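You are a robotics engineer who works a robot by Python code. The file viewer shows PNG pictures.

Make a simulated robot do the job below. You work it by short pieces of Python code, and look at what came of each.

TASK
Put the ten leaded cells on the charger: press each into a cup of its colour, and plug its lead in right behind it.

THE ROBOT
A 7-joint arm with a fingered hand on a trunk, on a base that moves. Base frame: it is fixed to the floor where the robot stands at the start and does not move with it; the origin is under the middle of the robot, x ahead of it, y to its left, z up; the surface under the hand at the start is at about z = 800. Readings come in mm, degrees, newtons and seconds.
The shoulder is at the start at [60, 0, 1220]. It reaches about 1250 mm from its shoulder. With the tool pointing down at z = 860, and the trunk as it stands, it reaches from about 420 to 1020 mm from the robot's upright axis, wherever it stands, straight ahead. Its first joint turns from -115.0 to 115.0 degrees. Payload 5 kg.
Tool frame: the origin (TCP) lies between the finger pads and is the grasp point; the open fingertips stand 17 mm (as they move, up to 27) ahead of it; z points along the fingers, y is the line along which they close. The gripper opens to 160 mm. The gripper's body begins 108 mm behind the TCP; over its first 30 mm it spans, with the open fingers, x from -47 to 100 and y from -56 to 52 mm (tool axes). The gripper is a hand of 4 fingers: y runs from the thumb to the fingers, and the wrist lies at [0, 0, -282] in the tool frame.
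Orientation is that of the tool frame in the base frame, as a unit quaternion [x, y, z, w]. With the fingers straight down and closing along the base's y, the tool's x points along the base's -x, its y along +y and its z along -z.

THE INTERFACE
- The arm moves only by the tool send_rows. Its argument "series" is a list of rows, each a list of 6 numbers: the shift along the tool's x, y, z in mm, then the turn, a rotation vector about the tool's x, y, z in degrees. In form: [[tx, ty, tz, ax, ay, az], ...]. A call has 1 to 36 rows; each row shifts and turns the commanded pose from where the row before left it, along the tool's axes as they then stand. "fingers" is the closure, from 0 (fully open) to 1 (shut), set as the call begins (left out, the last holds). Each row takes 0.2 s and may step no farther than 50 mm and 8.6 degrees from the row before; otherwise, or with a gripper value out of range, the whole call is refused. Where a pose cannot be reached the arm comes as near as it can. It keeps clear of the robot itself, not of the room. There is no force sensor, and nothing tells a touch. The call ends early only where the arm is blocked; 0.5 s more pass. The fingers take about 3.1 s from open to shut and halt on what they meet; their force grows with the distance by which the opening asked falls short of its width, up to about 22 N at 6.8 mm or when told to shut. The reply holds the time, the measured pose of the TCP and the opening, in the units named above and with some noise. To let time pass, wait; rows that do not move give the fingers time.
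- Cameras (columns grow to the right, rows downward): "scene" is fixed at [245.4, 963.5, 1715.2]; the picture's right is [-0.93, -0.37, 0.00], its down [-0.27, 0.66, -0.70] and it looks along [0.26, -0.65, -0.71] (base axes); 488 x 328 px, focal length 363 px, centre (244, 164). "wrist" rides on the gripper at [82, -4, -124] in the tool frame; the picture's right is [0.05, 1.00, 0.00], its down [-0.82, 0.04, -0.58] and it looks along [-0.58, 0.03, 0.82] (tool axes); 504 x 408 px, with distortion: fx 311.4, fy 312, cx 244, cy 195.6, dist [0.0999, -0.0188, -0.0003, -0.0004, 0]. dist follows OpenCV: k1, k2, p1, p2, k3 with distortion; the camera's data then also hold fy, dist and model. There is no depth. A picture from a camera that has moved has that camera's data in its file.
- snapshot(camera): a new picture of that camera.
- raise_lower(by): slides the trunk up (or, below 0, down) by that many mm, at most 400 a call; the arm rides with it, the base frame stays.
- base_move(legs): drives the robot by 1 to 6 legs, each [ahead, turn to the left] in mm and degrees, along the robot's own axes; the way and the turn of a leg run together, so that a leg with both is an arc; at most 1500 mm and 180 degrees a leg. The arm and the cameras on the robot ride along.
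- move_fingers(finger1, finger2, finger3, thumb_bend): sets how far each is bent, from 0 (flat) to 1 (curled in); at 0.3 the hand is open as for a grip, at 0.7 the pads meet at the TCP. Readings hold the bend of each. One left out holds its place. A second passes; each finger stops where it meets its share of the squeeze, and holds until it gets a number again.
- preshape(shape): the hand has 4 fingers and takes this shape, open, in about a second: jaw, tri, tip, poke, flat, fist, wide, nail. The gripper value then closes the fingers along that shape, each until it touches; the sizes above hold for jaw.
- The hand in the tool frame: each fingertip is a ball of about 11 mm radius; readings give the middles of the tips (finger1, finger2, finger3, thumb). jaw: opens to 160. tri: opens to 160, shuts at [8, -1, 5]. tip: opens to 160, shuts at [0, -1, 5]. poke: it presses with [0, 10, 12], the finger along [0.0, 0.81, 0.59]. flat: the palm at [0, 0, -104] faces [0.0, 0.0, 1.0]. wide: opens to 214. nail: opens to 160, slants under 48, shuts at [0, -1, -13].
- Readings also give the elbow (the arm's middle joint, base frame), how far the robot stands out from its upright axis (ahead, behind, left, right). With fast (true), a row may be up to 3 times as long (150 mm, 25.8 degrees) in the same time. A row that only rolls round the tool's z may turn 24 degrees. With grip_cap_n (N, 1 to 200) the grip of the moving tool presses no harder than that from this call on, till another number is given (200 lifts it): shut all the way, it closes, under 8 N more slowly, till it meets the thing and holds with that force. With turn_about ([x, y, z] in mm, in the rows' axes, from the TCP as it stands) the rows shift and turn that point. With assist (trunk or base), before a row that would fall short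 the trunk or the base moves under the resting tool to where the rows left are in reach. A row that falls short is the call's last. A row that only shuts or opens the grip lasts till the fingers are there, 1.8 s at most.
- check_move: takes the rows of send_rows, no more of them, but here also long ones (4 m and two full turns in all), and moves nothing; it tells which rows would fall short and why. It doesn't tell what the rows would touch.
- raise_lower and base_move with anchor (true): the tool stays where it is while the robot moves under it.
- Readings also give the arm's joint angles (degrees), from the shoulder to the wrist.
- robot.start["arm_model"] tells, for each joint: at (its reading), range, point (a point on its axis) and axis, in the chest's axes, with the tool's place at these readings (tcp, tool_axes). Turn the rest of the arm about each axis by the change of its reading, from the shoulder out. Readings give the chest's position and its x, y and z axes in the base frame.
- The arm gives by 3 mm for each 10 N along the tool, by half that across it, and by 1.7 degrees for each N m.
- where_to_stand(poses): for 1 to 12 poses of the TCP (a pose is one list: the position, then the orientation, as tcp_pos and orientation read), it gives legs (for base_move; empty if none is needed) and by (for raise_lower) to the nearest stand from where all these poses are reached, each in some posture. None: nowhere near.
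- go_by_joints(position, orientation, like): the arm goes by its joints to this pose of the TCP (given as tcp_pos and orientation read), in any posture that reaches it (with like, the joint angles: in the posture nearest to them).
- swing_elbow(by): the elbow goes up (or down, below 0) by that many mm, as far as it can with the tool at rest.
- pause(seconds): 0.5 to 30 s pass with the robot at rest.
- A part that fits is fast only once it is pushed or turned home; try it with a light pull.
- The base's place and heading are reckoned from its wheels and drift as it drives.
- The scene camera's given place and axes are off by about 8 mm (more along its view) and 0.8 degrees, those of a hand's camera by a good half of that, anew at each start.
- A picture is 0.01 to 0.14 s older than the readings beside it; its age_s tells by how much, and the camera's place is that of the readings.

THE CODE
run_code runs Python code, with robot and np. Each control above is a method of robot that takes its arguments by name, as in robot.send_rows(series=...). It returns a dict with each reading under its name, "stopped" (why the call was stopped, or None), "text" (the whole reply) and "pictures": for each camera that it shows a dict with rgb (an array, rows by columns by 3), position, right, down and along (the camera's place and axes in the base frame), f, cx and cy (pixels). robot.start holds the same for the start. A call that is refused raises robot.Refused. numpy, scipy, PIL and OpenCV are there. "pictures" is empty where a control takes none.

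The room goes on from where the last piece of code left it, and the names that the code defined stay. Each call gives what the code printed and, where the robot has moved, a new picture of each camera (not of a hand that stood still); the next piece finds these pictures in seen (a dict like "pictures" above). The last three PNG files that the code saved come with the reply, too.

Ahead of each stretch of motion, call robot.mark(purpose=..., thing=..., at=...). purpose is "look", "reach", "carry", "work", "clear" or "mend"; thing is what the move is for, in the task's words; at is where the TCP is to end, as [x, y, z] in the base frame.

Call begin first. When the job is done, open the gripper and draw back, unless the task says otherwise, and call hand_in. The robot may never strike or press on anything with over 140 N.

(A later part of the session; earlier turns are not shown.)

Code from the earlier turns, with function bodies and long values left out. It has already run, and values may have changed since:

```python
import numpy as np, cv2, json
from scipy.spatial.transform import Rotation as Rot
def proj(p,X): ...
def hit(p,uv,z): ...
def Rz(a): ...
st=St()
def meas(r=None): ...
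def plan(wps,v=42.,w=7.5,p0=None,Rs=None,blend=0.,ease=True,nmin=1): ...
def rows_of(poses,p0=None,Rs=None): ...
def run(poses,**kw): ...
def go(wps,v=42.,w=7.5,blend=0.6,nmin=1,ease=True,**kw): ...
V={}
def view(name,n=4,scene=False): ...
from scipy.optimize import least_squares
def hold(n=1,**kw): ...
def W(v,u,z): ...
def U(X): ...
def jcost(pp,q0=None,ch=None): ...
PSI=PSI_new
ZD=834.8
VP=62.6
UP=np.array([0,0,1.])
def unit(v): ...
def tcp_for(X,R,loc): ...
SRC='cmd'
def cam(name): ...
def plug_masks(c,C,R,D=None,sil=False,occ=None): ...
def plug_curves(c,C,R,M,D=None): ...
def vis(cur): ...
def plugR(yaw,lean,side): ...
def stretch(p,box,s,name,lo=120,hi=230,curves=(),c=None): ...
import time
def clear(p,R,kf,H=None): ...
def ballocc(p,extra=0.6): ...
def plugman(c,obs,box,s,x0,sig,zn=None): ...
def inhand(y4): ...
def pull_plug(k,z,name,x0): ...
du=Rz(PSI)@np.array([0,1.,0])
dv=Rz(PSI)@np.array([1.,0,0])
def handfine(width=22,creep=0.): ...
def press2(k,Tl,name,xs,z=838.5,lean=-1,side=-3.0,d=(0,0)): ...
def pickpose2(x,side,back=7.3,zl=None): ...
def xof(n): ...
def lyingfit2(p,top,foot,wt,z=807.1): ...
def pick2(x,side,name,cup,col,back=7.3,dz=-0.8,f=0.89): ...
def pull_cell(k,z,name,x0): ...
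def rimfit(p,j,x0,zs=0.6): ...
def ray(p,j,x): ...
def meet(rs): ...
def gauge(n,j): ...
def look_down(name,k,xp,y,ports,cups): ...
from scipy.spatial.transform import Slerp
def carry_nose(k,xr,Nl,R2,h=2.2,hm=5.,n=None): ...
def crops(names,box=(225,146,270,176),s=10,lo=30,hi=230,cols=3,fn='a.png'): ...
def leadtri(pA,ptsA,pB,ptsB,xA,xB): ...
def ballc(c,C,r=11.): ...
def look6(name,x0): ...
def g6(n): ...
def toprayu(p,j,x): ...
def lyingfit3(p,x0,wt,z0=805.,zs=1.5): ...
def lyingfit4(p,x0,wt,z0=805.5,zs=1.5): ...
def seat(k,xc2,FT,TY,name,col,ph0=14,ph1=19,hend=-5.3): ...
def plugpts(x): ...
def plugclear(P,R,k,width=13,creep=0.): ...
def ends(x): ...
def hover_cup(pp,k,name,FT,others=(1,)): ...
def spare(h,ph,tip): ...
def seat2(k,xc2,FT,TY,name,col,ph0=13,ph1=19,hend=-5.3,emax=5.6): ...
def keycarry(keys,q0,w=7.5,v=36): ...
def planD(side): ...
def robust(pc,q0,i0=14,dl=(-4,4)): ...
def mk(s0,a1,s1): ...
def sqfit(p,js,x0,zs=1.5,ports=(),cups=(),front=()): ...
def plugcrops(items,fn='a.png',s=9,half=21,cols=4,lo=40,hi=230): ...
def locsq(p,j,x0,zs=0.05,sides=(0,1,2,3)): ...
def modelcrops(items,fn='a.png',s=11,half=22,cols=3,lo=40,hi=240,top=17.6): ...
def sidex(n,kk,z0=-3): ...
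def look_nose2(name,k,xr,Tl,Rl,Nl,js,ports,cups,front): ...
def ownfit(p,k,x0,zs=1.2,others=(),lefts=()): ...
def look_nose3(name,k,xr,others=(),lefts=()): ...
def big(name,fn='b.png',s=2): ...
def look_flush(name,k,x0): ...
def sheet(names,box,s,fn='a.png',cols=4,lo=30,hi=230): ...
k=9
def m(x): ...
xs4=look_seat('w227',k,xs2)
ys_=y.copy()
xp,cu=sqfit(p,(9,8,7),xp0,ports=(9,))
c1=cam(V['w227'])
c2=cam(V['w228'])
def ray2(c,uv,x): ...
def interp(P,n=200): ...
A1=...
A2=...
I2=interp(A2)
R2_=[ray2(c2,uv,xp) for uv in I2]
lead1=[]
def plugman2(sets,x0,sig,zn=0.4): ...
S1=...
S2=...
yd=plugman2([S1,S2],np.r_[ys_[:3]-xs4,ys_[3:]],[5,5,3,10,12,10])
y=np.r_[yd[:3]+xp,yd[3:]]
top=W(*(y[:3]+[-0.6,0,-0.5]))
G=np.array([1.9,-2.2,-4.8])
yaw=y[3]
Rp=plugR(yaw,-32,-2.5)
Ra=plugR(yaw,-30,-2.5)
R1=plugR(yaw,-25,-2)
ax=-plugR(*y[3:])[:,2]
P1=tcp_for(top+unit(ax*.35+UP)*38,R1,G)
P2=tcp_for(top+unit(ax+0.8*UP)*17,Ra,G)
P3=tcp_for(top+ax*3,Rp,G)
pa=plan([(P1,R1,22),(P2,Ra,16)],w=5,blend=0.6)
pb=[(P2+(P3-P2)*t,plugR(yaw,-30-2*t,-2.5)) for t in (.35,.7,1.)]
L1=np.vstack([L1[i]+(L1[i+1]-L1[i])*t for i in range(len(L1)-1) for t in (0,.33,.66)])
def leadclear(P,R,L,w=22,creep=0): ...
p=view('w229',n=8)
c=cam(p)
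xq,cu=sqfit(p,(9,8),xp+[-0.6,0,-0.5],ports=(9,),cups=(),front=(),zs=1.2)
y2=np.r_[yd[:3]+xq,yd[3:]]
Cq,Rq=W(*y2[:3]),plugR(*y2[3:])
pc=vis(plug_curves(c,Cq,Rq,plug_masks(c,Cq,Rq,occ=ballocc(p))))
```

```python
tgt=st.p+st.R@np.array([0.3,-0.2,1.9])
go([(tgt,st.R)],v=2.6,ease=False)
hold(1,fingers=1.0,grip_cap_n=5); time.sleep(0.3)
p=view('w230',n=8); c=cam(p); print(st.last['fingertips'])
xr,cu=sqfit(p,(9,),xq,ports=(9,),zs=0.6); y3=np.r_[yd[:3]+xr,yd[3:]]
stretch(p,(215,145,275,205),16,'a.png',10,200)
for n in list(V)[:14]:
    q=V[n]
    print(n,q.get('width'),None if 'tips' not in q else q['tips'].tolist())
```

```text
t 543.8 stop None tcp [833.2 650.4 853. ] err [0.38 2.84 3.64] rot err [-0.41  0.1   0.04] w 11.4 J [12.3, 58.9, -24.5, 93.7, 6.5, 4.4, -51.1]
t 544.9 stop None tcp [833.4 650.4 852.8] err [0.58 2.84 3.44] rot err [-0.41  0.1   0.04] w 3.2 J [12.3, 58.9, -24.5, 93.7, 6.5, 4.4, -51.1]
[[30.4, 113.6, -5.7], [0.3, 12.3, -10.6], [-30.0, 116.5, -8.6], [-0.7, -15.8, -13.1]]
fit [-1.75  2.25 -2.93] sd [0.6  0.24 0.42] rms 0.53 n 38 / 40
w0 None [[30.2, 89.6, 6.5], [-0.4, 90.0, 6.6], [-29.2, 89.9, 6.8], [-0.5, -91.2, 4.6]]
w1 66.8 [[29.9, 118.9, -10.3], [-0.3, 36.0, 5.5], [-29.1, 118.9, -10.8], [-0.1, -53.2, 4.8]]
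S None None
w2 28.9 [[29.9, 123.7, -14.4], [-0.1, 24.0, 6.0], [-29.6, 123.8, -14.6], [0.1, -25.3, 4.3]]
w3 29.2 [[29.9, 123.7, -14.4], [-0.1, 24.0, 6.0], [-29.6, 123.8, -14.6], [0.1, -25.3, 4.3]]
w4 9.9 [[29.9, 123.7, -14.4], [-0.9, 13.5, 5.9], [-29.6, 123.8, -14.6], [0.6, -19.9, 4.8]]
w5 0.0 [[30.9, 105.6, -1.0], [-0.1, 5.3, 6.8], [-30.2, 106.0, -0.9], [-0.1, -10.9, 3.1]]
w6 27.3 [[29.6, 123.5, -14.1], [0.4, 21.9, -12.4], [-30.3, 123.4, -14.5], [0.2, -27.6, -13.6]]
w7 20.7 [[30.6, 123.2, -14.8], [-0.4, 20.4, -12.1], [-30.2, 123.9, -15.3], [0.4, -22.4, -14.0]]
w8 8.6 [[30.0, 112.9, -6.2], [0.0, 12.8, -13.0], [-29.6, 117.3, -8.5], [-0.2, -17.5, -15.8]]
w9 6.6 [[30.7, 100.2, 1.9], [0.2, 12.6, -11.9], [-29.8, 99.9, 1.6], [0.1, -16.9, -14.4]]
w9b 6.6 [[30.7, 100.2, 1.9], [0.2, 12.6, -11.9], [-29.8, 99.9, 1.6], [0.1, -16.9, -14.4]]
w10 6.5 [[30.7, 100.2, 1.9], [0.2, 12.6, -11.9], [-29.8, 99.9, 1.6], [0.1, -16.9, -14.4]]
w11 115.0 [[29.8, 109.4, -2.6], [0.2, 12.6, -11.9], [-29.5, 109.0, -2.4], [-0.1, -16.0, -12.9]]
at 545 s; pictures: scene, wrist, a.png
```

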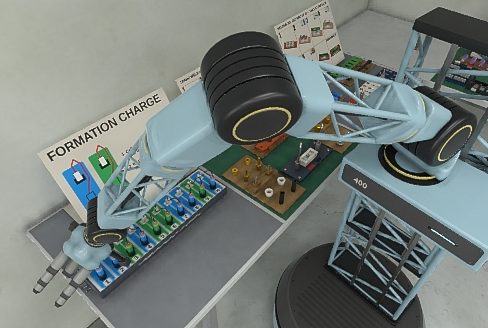

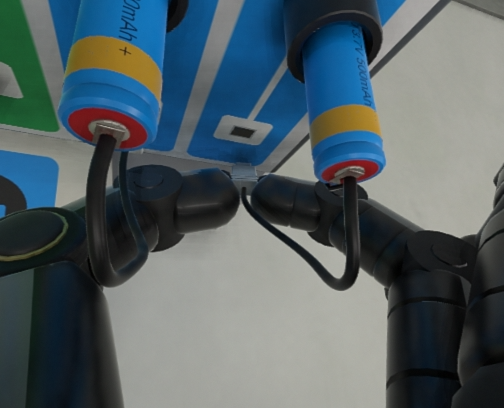

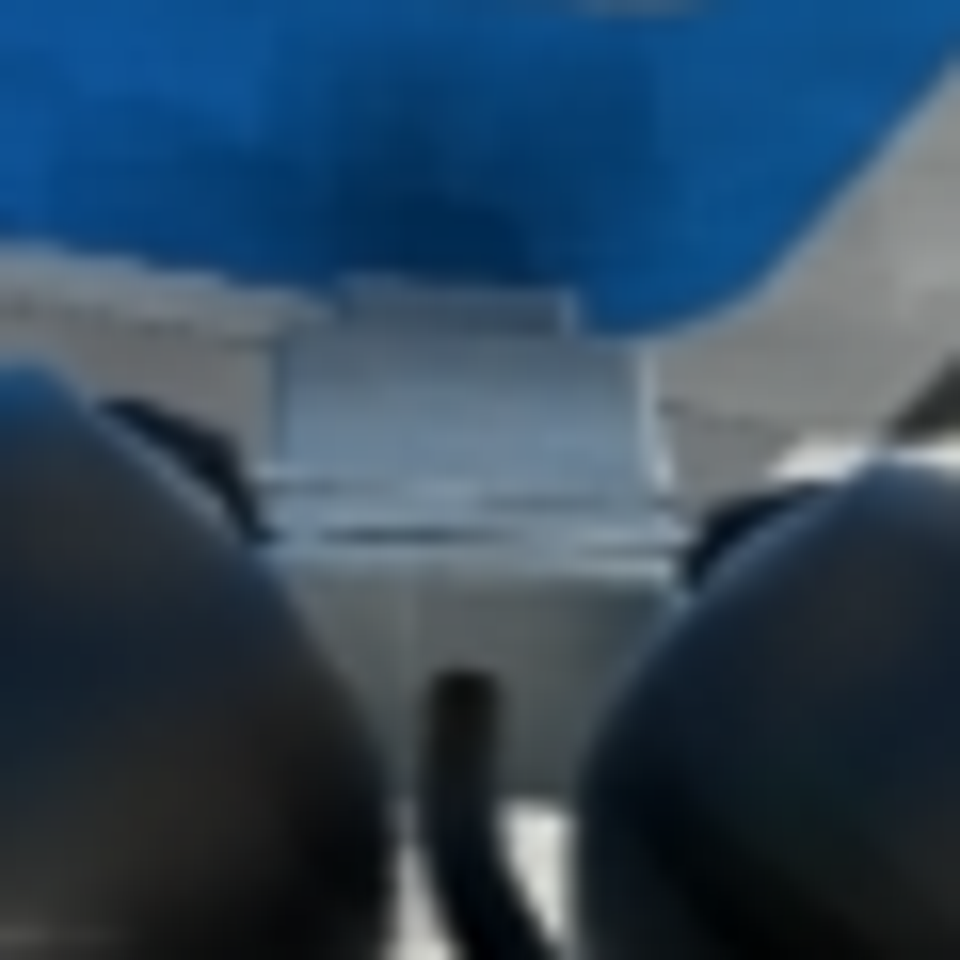

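```python
y4=plugman(c,{'noseL':(338,278),'noseR':(575,288),'shL':(275,325),'shR':(655,338),'tfL':(262,566),'tfR':(688,580),'tb':(None,800),'lead':(464,692)},(215,145),16,y3,[2,2,1.5,6,8,6],zn=(ZD+xr[2],0.8))
Nl,Tl,Rl=inhand(y4); print(Nl,Tl,np.degrees(Rot.from_matrix(Rl).as_rotvec()))
Cq,Rq=W(*y4[:3]),plugR(*y4[3:])
stretch(p,(215,145,275,205),16,'b.png',10,200,curves=vis(plug_curves(c,Cq,Rq,plug_masks(c,Cq,Rq,occ=ballocc(p)))),c=c)
print(U(st.p+st.R@Nl)-xr-[VP,46*k+.35,ZD])
sheet(['w3','w4','w5','w230'],(0,100,504,408),2,fn='a.png',cols=2,lo=0,hi=200)
```

```text
[ 74.16 421.86 852.23  16.51 -38.33  -2.08] [-0.5 -0.2  0.9 -0.2 -0.6  0.2 -0.1  0.4  0.   0.2 -0.4  0.4 -0.3  0.6 -0.6  0.3  0.1  0.4 -0.1  0.  -0.5 -0.5]
[-1.89 -1.59 19.65] [ 0.72 -1.5  -3.91] [ 0.25 -6.31 -0.49]
[27.15 10.26  1.78]
at 545 s; pictures: b.png
```

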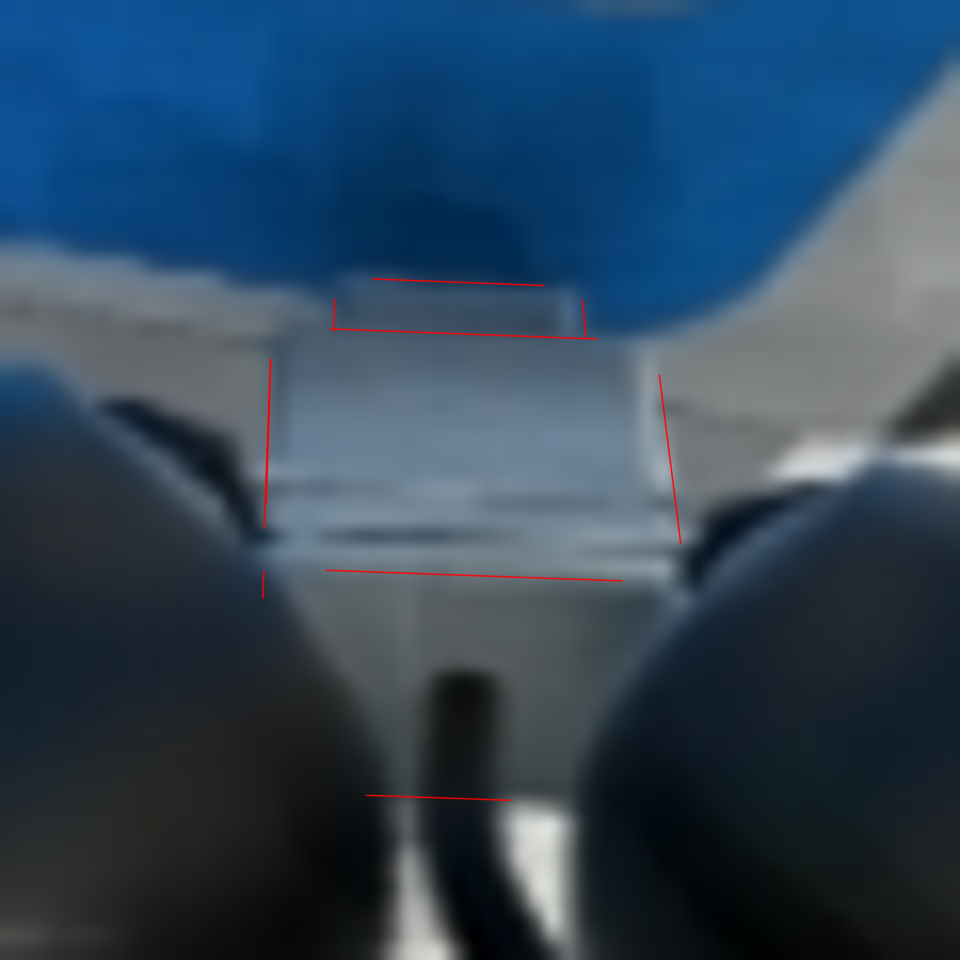

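```python
sheet(['w3','w4','w5','w230'],(0,100,400,350),2,fn='a.png',cols=2,lo=0,hi=200)
```

```text
at 545 s; pictures: a.png
```

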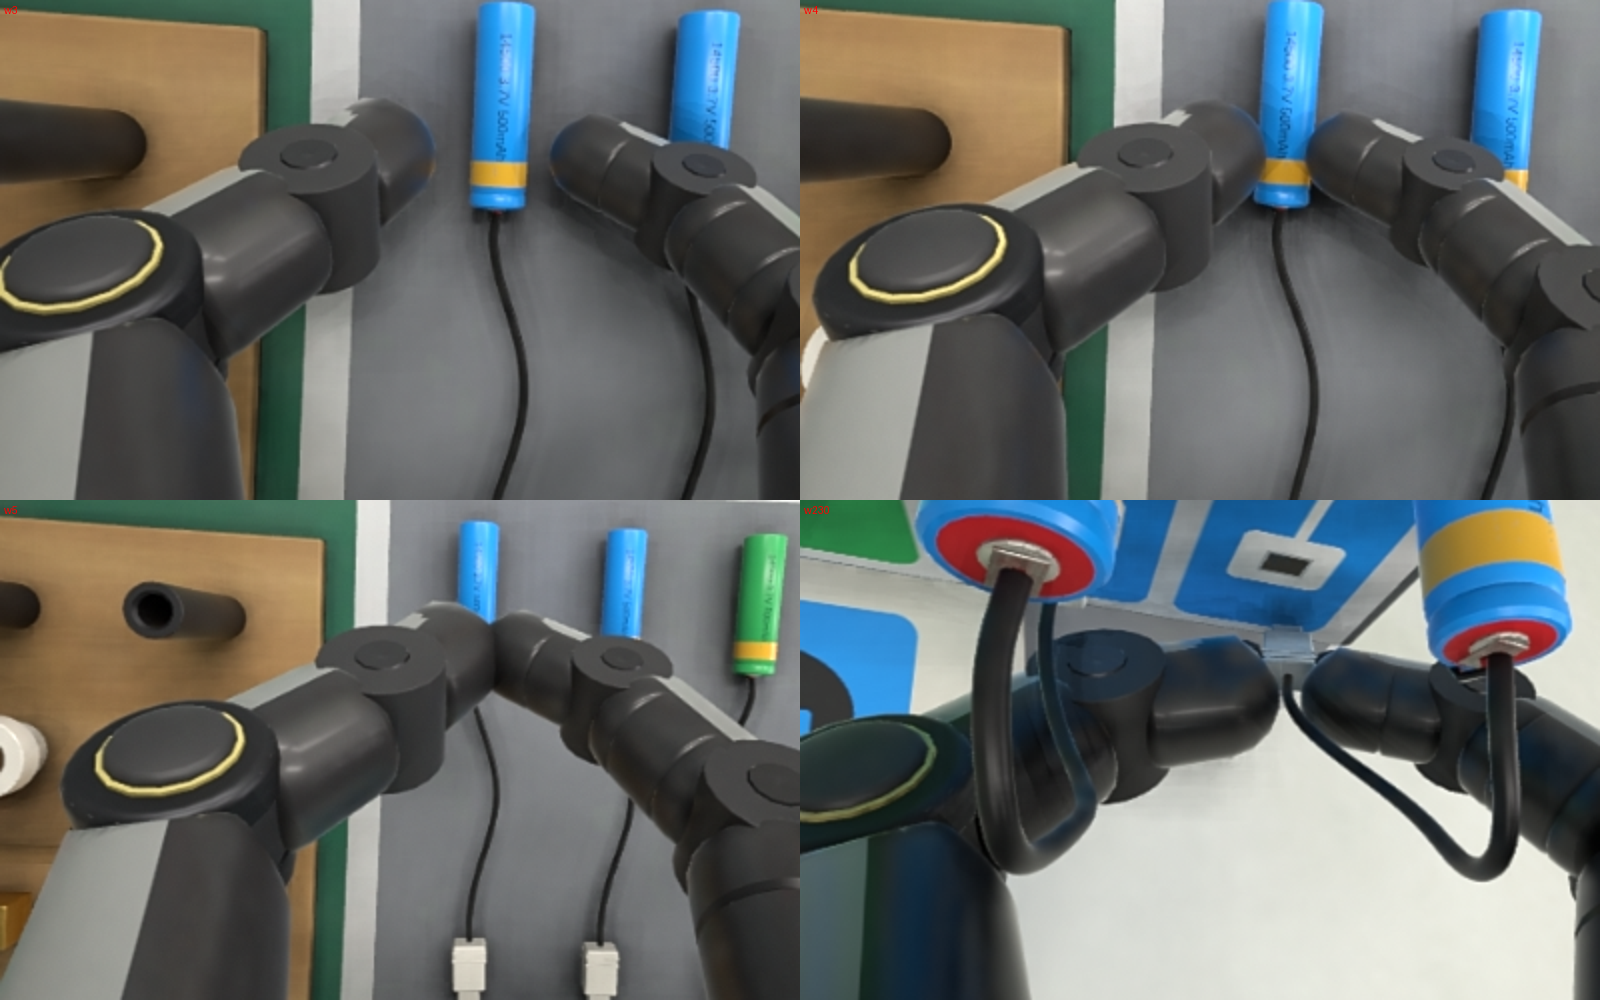

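```python
def toolhit(n,uv,xpl):
    q=V[n]; c_=cam(q); P,R=q[SRC] if SRC in q else q['cmd']
    a_=hit(c_,np.array(uv,float),700.); b_=hit(c_,np.array(uv,float),600.)
    a_=R.T@(a_-P); b_=R.T@(b_-P); t=(xpl-a_[0])/(b_[0]-a_[0]); return np.round(a_+(b_-a_)*t,1)
print(SRC)
for n,pts in (('w4',[((172.5,177.5),13.5),((326,181),11),((64,227.5),16),((402,243),13)]),('w5',[((191,178),13.5),((310.5,179.5),11),((85,228),16),((386,240),13)]),('w3',[((154,177),13.5),((352,183),11),((41,228),16)]),('w217',[((148,181),13.5),((338,189),11),((25,236),16),((444,254),13)])):
    print(n,V[n]['tips'][[3,1]].tolist(),[toolhit(n,uv,x_).tolist() for uv,x_ in pts])
```

```text
cmd
w4 [[0.6, -19.9, 4.8], [-0.9, 13.5, 5.9]] [[13.5, -30.3, -18.2], [11.0, 32.5, -11.6], [16.0, -54.9, -51.7], [13.0, 47.3, -49.7]]
w5 [[-0.1, -10.9, 3.1], [-0.1, 5.3, 6.8]] [[13.5, -23.2, -17.9], [11.0, 26.1, -10.9], [16.0, -49.2, -51.7], [13.0, 42.7, -48.6]]
w3 [[0.1, -25.3, 4.3], [-0.1, 24.0, 6.0]] [[13.5, -37.3, -18.5], [11.0, 43.3, -12.3], [16.0, -60.7, -52.2]]
w217 [[0.0, -15.5, -14.1], [0.2, 10.2, -11.9]] [[13.5, -38.9, -21.5], [11.0, 36.1, -17.3], [16.0, -63.1, -55.6], [13.0, 58.0, -53.6]]
at 545 s; pictures: none, as the robot has not moved
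```

```python
Rw=plugR(3.5,1.5,0.5)@Rl.T; e=Rot.from_matrix(Rz(-PSI)@Rw@np.diag([-1.,1,-1])).as_euler('ZYX',degrees=True); print(e)
R2=plugR(e[0],e[1],-0.5)
xr2=np.array([-2.4,2.3,-3.5])
def carry_nose2(k,xr,Nl,R2,h=3,hm=6.5,n=11):
    """turn upright first, come forward last"""
    N0=st.p+st.R@Nl; N2=W(*(xr+[VP,46*k+.2,ZD+h])); sl=Slerp([0,1],Rot.from_matrix([st.R,R2])); out=[]
    sm=lambda s:(lambda s:s*s*(3-2*s))(np.clip(s,0,1))
    for i in range(1,n+1):
        t=i/n; s=sm((t-0.08)/0.9); sr=sm((t-0.04)/0.86)
        N=N0+(N2-N0)*s; zb=N0[2]+(N2[2]-N0[2])*t; zm=ZD+xr[2]+hm
        N[2]=zb+max(0,zm-(N0[2]+N2[2])/2)*np.sin(np.pi*t)**0.7 if i<n else N2[2]
        R=sl(sr).as_matrix(); out.append((tcp_for(N,R,Nl),R))
    return out
pp=carry_nose2(k,xr2,Nl,R2)
print(max(np.linalg.norm(r[3:]) for r in rows_of(pp)),[plugclear(P,R,k,4,1) for P,R in pp][-1],np.round(jcost(pp)[2][-1]))
for P,R in pp: print(np.round(U(P+R@np.array([0,-39,-21.5]))-xr2-[VP,46*8,ZD],1),np.round(U(P+R@Nl)-xr2-[VP,46*9,ZD],1))
assert 'every row is in reach' in robot.check_move(series=rows_of(pp))['text']
robot.mark(purpose='carry',thing='plug of the cell in cup 1, to its port',at=[float(x) for x in pp[-1][0]])
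run(pp); time.sleep(0.5)
xs=look_nose3('w231',k,xr2,others=(),lefts=(8,7))
big('w231')
```

```text
[ 2.96  7.81 -0.29]
6.6109871433054925 {'deck': 22.7, 'plugs': 14.2, 'cells': 46.3, 'cups': 44.2, 'arcs': 57.3, 'sign': 79.3} [ 33.  65.  -6.  66.  14.  56. -55.]
[17.2 12.7 36.6] [27.8 10.6  4. ]
[17.  12.8 38.4] [26.8 10.2  5. ]
[16.2 12.7 40.5] [24.5  9.3  5.7]
[14.9 12.5 42.6] [21.3  8.1  6.2]
[13.5 12.1 44.3] [17.4  6.7  6.4]
[12.  11.5 45.6] [13.2  5.1  6.5]
[10.5 10.9 46.3] [9.1 3.6 6.3]
[ 9.  10.1 46.4] [5.3 2.2 6. ]
[ 7.5  9.4 46. ] [2.4 1.1 5.4]
[ 6.1  8.9 45.2] [0.5 0.4 4.5]
[ 5.6  8.7 43.7] [-0.   0.2  3. ]
t 547.6 stop None tcp [816.9 647.8 856.8] err [0.57 1.43 2.76] rot err [ 0.05  0.12 -0.06] w 3.0 J [32.4, 64.5, -7.8, 65.3, 15.5, 56.9, -55.3]
fit [-2.37  2.82 -3.29] sd [0.1  0.06 0.22] rms 0.23 n 55 / 58
nose rel port [-0.03 -0.32  2.79] [[29.9, 100.6, 1.2], [0.3, 12.3, -10.6], [-29.9, 100.3, 2.8], [-0.7, -15.8, -13.1]] [0.1  1.54 2.76]
at 548 s; pictures: scene, wrist, a.png, b.png
```

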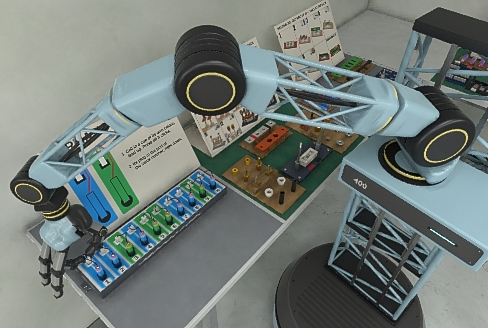

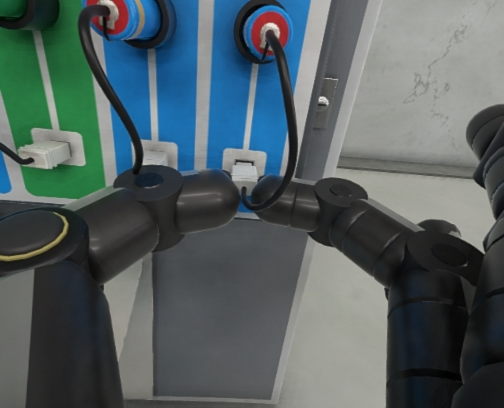

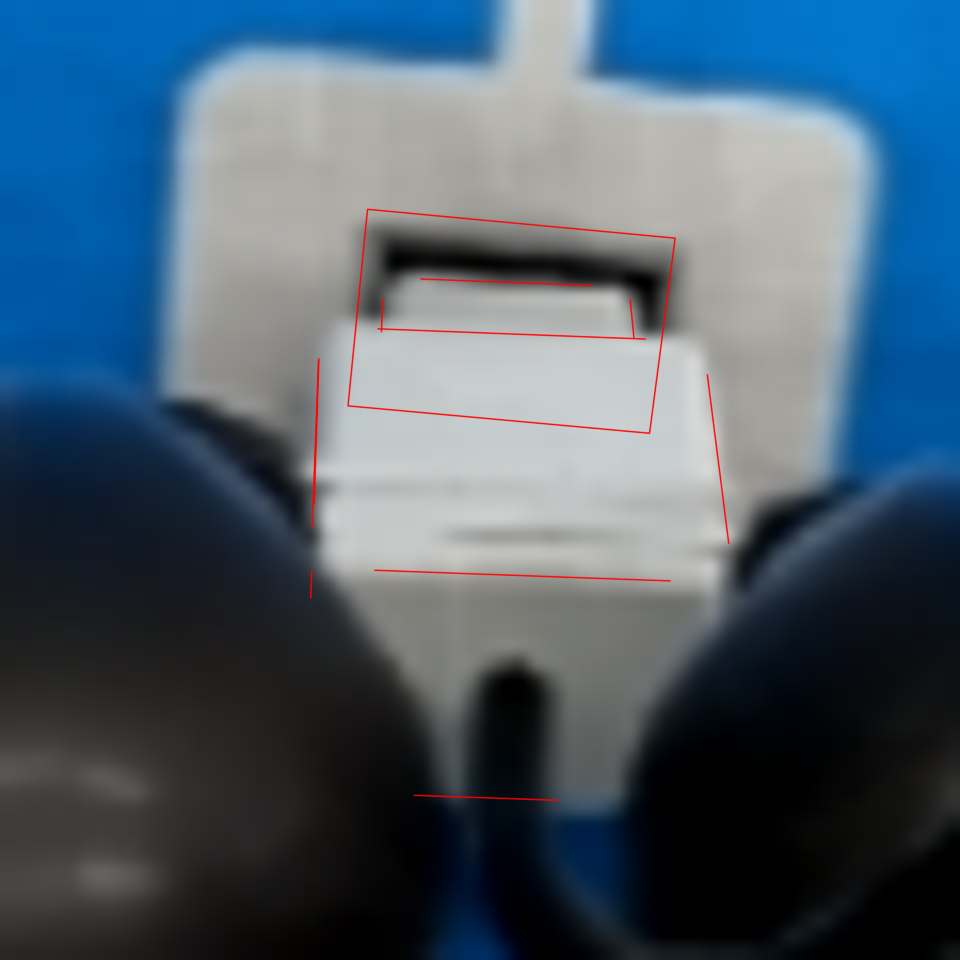

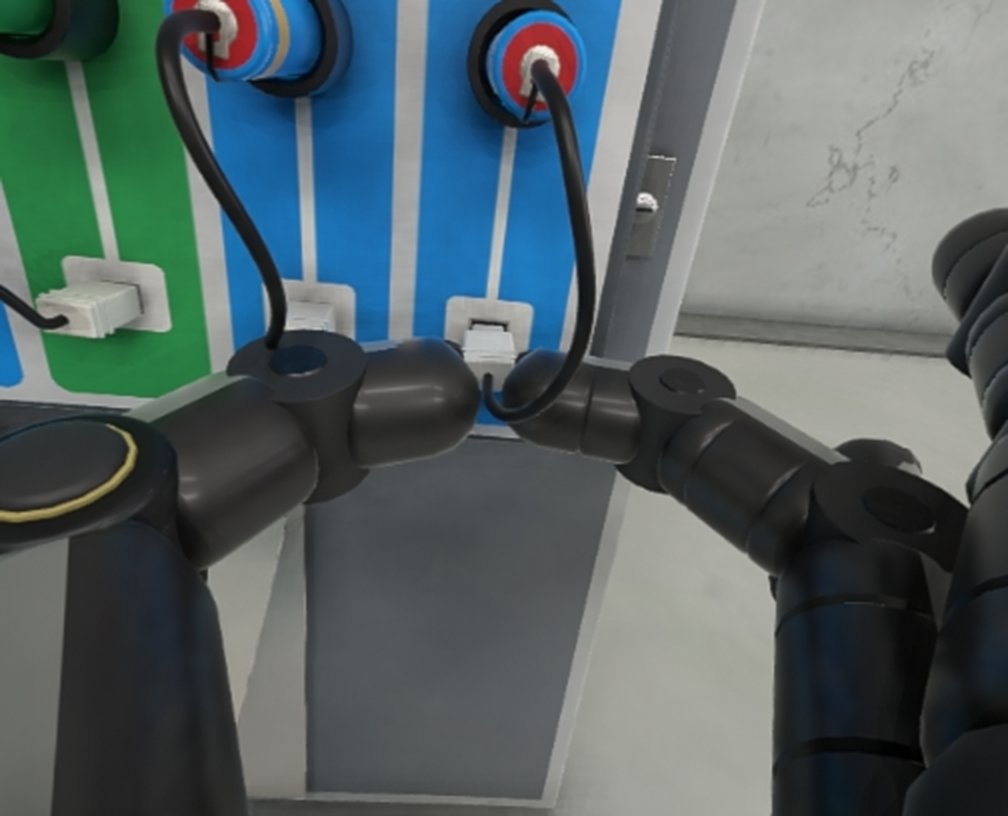

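```python
d=du*0.4
robot.mark(purpose='work',thing='plug into port 1',at=[float(x) for x in st.p-UP*10])
run([(st.p+d-UP*1.0,st.R),(st.p+d-UP*2.7,st.R)]); time.sleep(0.4)
xs=look_nose3('w232',k,xs,others=(),lefts=(8,7))
```

```text
t 548.4 stop None tcp [817.1 648.  854.5] err [0.65 1.25 3.16] rot err [ 0.17  0.1  -0.06] w 3.0 J [32.5, 64.8, -7.8, 65.1, 15.4, 56.9, -55.3]
fit [-3.07  3.08 -3.93] sd [0.09 0.06 0.21] rms 0.2 n 54 / 58
nose rel port [ 0.67 -0.18  0.73] [[29.9, 100.6, 1.2], [0.3, 12.3, -10.6], [-29.9, 100.3, 2.8], [-0.7, -15.8, -13.1]] [0.23 1.39 3.16]
at 548 s; pictures: scene, wrist, a.png
```

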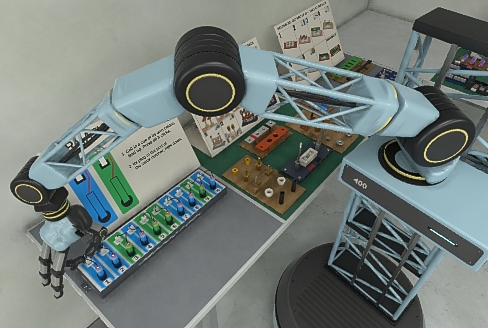

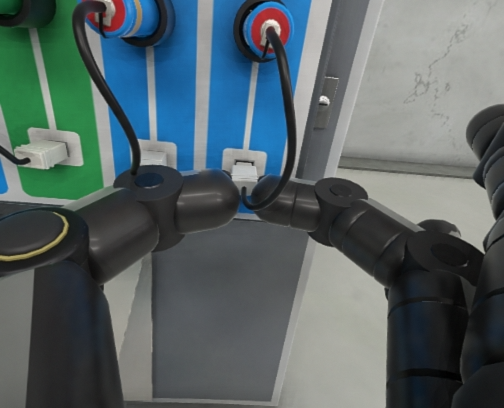

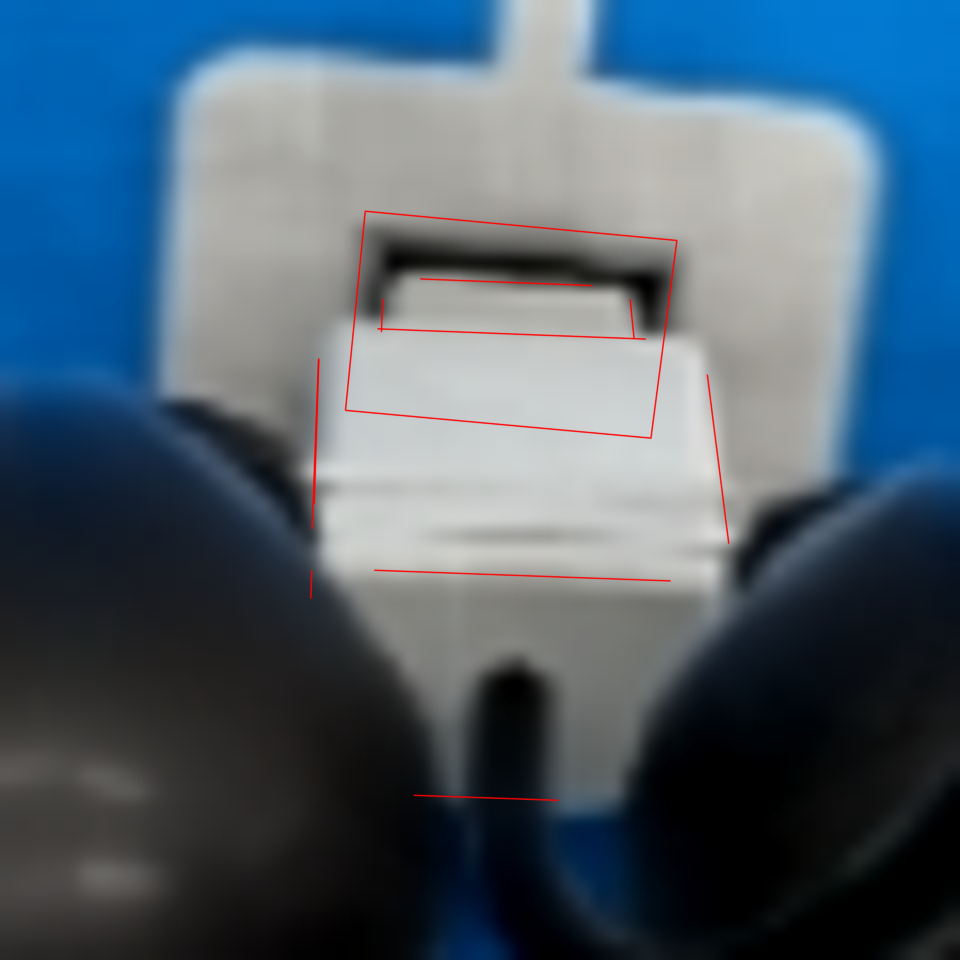

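```python
d=-dv*0.6+du*0.15; p0=st.p.copy()
run([(p0+d-UP*0.2,st.R),(p0+d-UP*2.0,st.R),(p0+d-UP*4.0,st.R)],fingers=1.0,grip_cap_n=12); time.sleep(0.3)
xs=look_nose3('w233',k,xs,others=(),lefts=(8,7))
```

```text
t 549.5 stop None tcp [817.4 648.  850.6] err [1.47 0.92 3.26] rot err [ 0.15 -0.01 -0.06] w 3.0 J [32.4, 64.9, -7.7, 65.3, 15.4, 56.5, -55.3]
fit [-2.49  3.55 -4.59] sd [0.1  0.06 0.22] rms 0.24 n 54 / 58
nose rel port [-0.51 -0.5  -2.61] [[30.4, 94.5, 4.5], [0.1, 12.1, -11.6], [-30.2, 94.7, 3.8], [0.3, -16.3, -14.0]] [1.11 1.33 3.26]
at 549 s; pictures: scene, wrist, a.png
```

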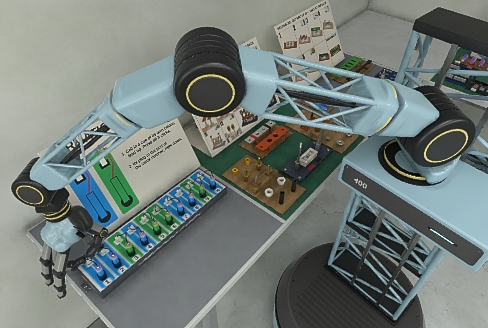

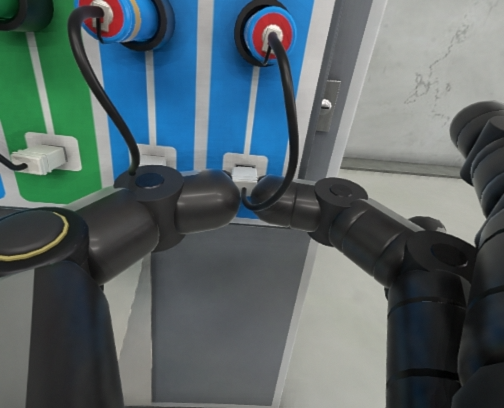

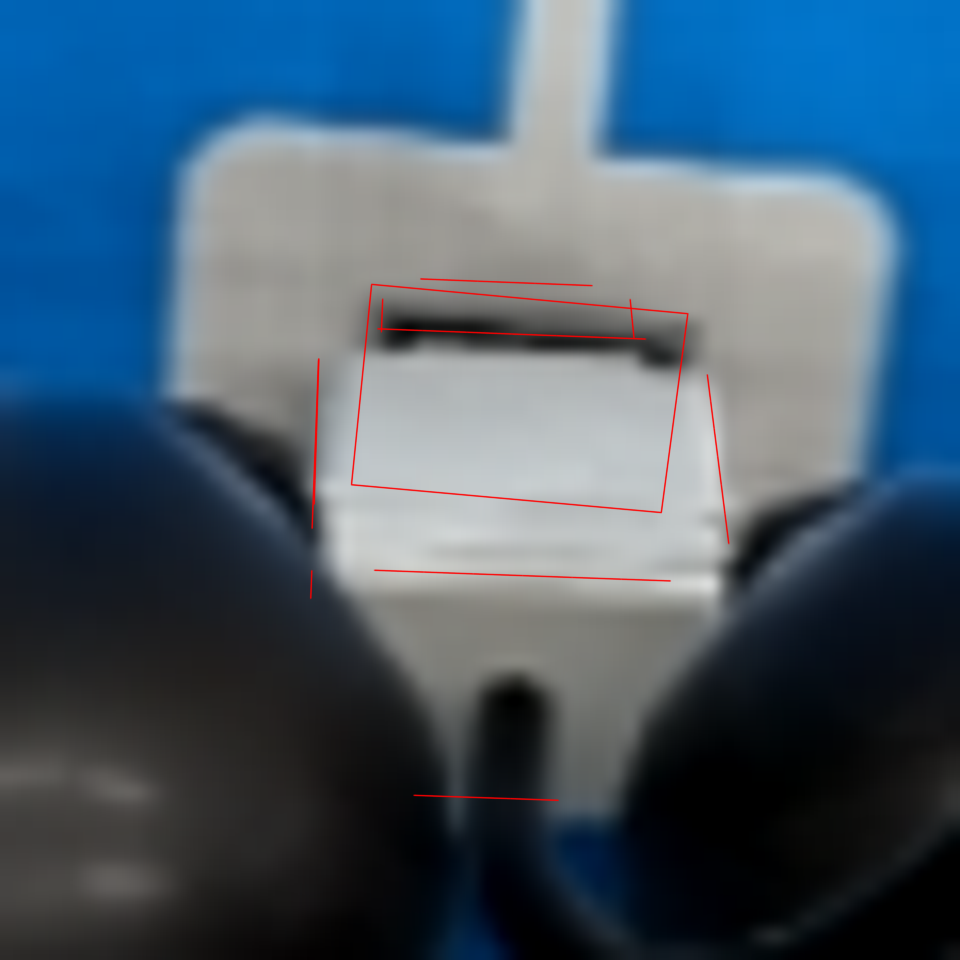

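```python
def look_flush(name,k,x0):
    p=view(name,n=8); x,cu=ownfit(p,k,x0,zs=2,others=(),lefts=(k-1,k-2)); print('true tcp z',st.p[2]-x[2],st.last['fingertips'])
    stretch(p,(215,145,275,205),16,'a.png',30,230); return x
xp1=press2(k,Tl,'w234',xs,z=836.8,lean=6.5,side=-1.5,d=(0.2,0.4))
big('w234')
```

```text
t 550.7 stop None tcp [815.9 648.9 845.4] err [-0.45  1.46  8.6 ] rot err [ 0.3   0.02 -0.23] w 4.3 J [32.2, 64.7, -7.7, 66.6, 15.5, 53.9, -55.4]
fit [ -2.4    2.75 -10.23] sd [0.11 0.07 0.21] rms 0.33 n 54 / 58
true tcp z 847.0322277783052 [[30.4, 94.5, 4.5], [0.1, 12.1, -11.6], [-30.2, 94.7, 3.8], [0.3, -16.3, -14.0]]
[-0.88  1.25  8.6 ]
at 551 s; pictures: scene, wrist, a.png, b.png
```

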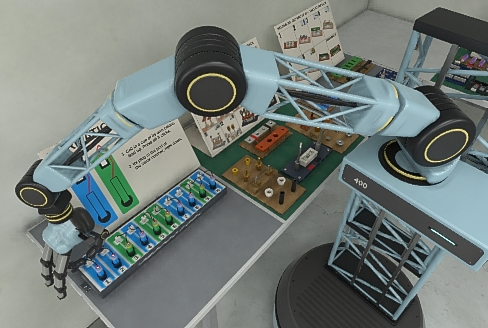

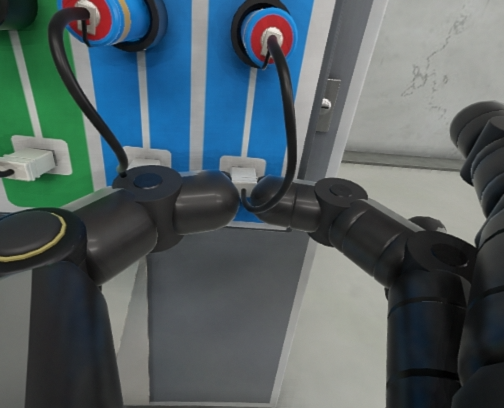

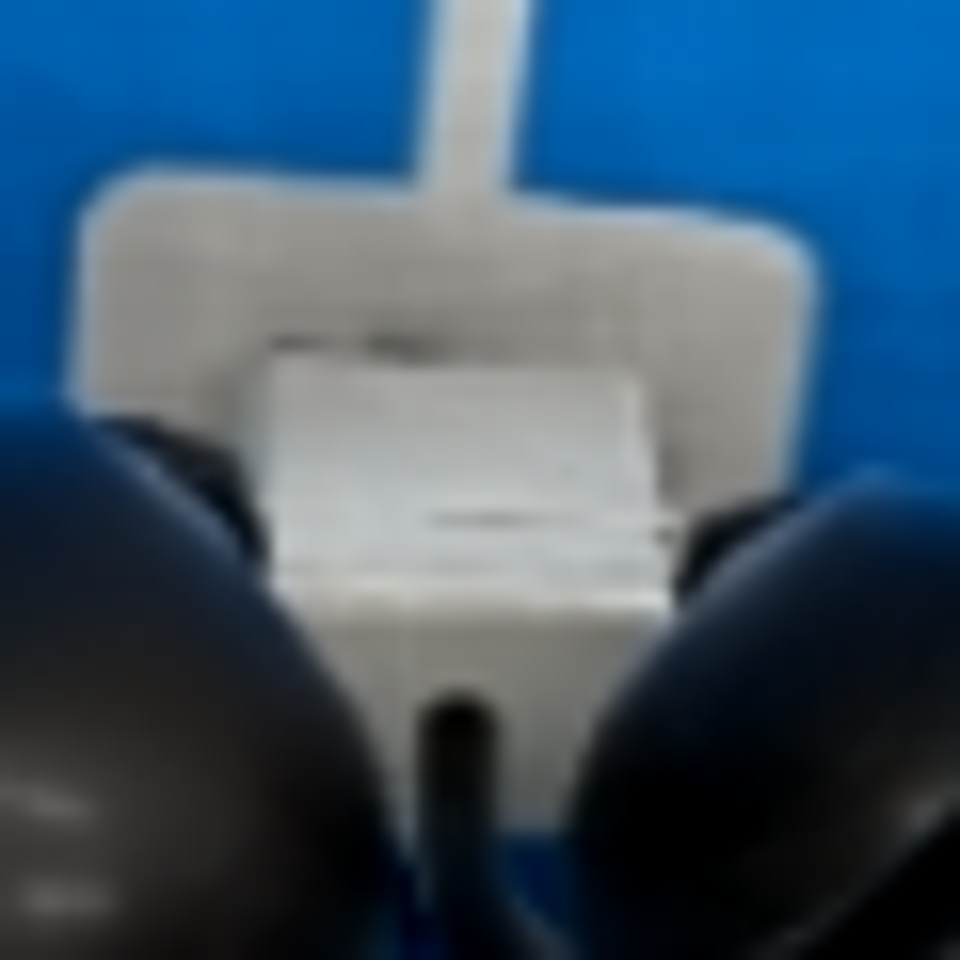

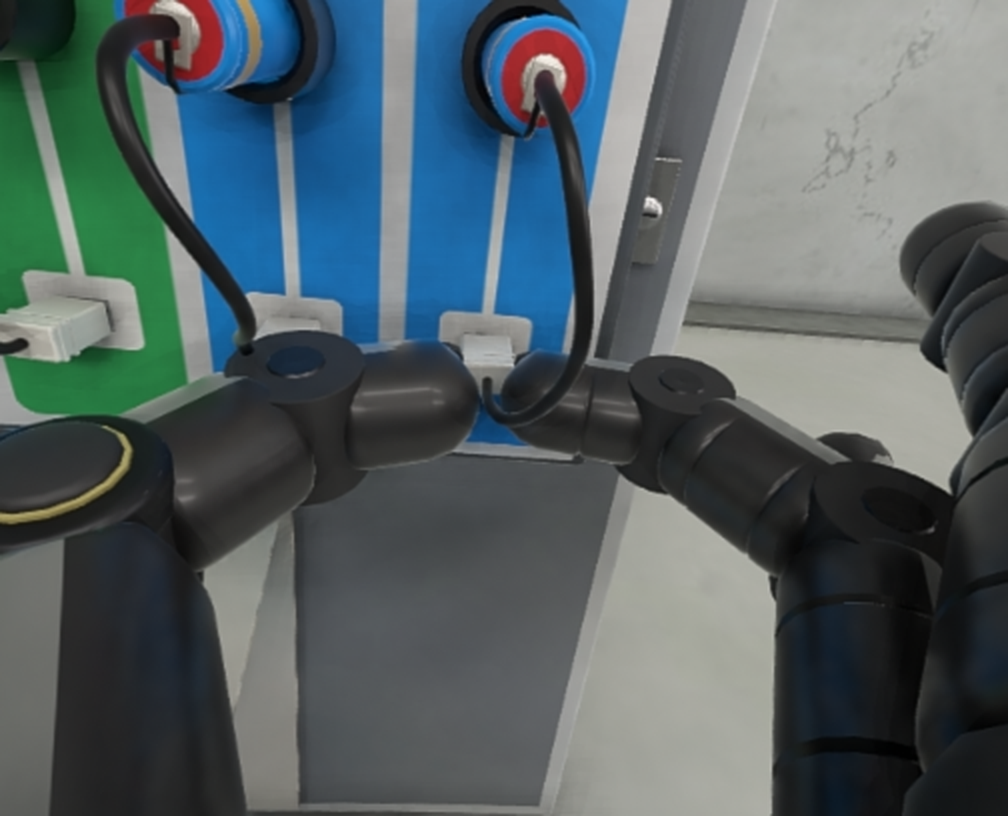

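```python
xp1=pull_plug(k,845.0,'w235',xs); print(U(meas()[0])-U(st.p))
sheet(['w234','w235'],(213,145,273,200),10,fn='b.png',cols=2)
```

```text
t 551.5 stop None tcp [817.2 649.2 847.7] err [0.85 1.76 2.7 ] rot err [ 0.44  0.24 -0.22] w 3.2 J [32.2, 64.5, -7.7, 66.8, 15.4, 53.9, -55.4]
fit [-2.36  2.79 -2.62] sd [0.11 0.06 0.21] rms 0.34 n 54 / 58
true tcp z 847.623022305672 [[30.4, 94.5, 4.5], [-0.1, 11.5, -11.8], [-30.2, 94.7, 3.8], [0.3, -16.3, -14.0]]
[0.26 1.94 2.7 ]
at 552 s; pictures: scene, wrist, a.png, b.png
```

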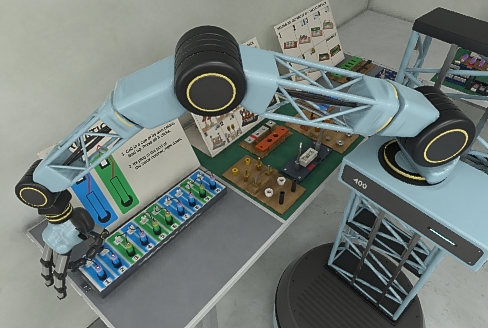

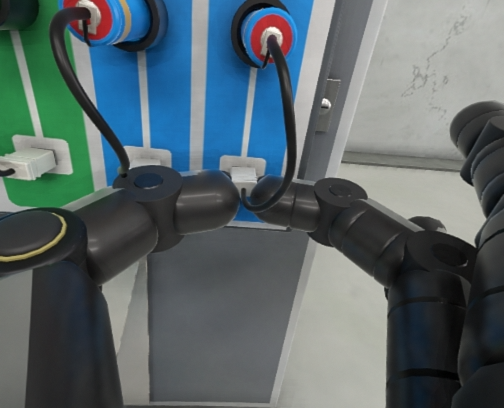

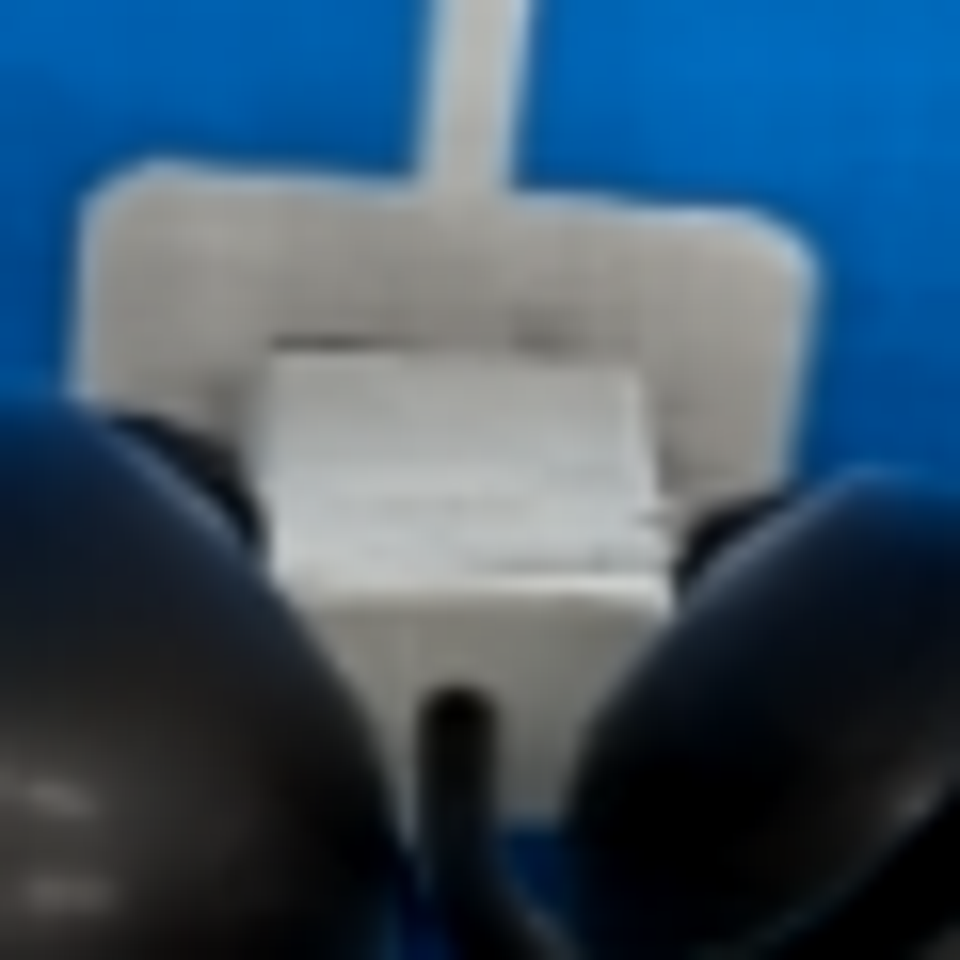

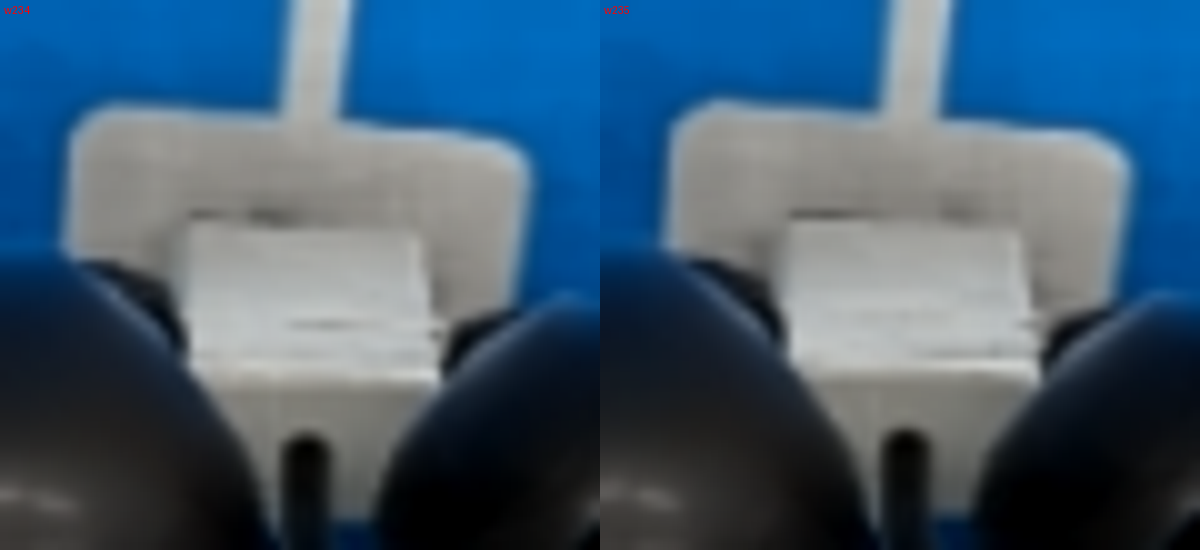

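```python
a=U(st.p); e=Rot.from_matrix(Rz(-PSI)@st.R@np.diag([-1.,1,-1])).as_euler('ZYX',degrees=True); print(a,e)
Pend=W(a[0]+14,46*8+10,935); Rend=plugR(0,12,-3)
robot.mark(purpose='clear',thing='plug in port 1',at=[float(x) for x in Pend])
run([(st.p-UP*0.8,st.R)]*4,fingers=0.935,grip_cap_n=5); print(st.last['fingertips']); assert st.last['width']>8
view('w236',n=6)
pp=plan([(W(a[0]+7,a[1]+1.5,a[2]+3),st.R,5),(W(a[0]+20,a[1]+2,a[2]+14),st.R,10),(W(a[0]+24,a[1],a[2]+55),plugR(1.5,9,-2),25),(Pend,Rend,25)],w=5,blend=0.6)
for P,R in pp: print(np.round(U(P)),clear(P,R,9)['sign'])
sheet(['w235','w236'],(100,130,300,220),6,fn='b.png',cols=1)
```

```text
[ 60.62 418.98 845.  ] [2.96 6.5  1.5 ]
t 552.9 stop None tcp [817.5 648.8 847.1] err [1.15 1.36 2.9 ] rot err [ 0.09  0.28 -0.12] w 11.0 J [32.3, 64.4, -7.6, 66.8, 15.5, 53.8, -55.5]
[[30.2, 120.9, -10.4], [-0.8, 16.4, -11.8], [-30.3, 124.0, -14.3], [0.3, -18.5, -14.2]]
[ 62. 419. 845.] 74
[ 66. 420. 847.] 72
[ 72. 421. 852.] 69
[ 79. 421. 860.] 67
[ 82. 420. 877.] 72
[ 83. 416. 898.] 81
[ 80. 402. 914.] 88
[ 76. 385. 929.] 96
[ 75. 378. 935.] 100
at 553 s; pictures: scene, wrist, b.png
```

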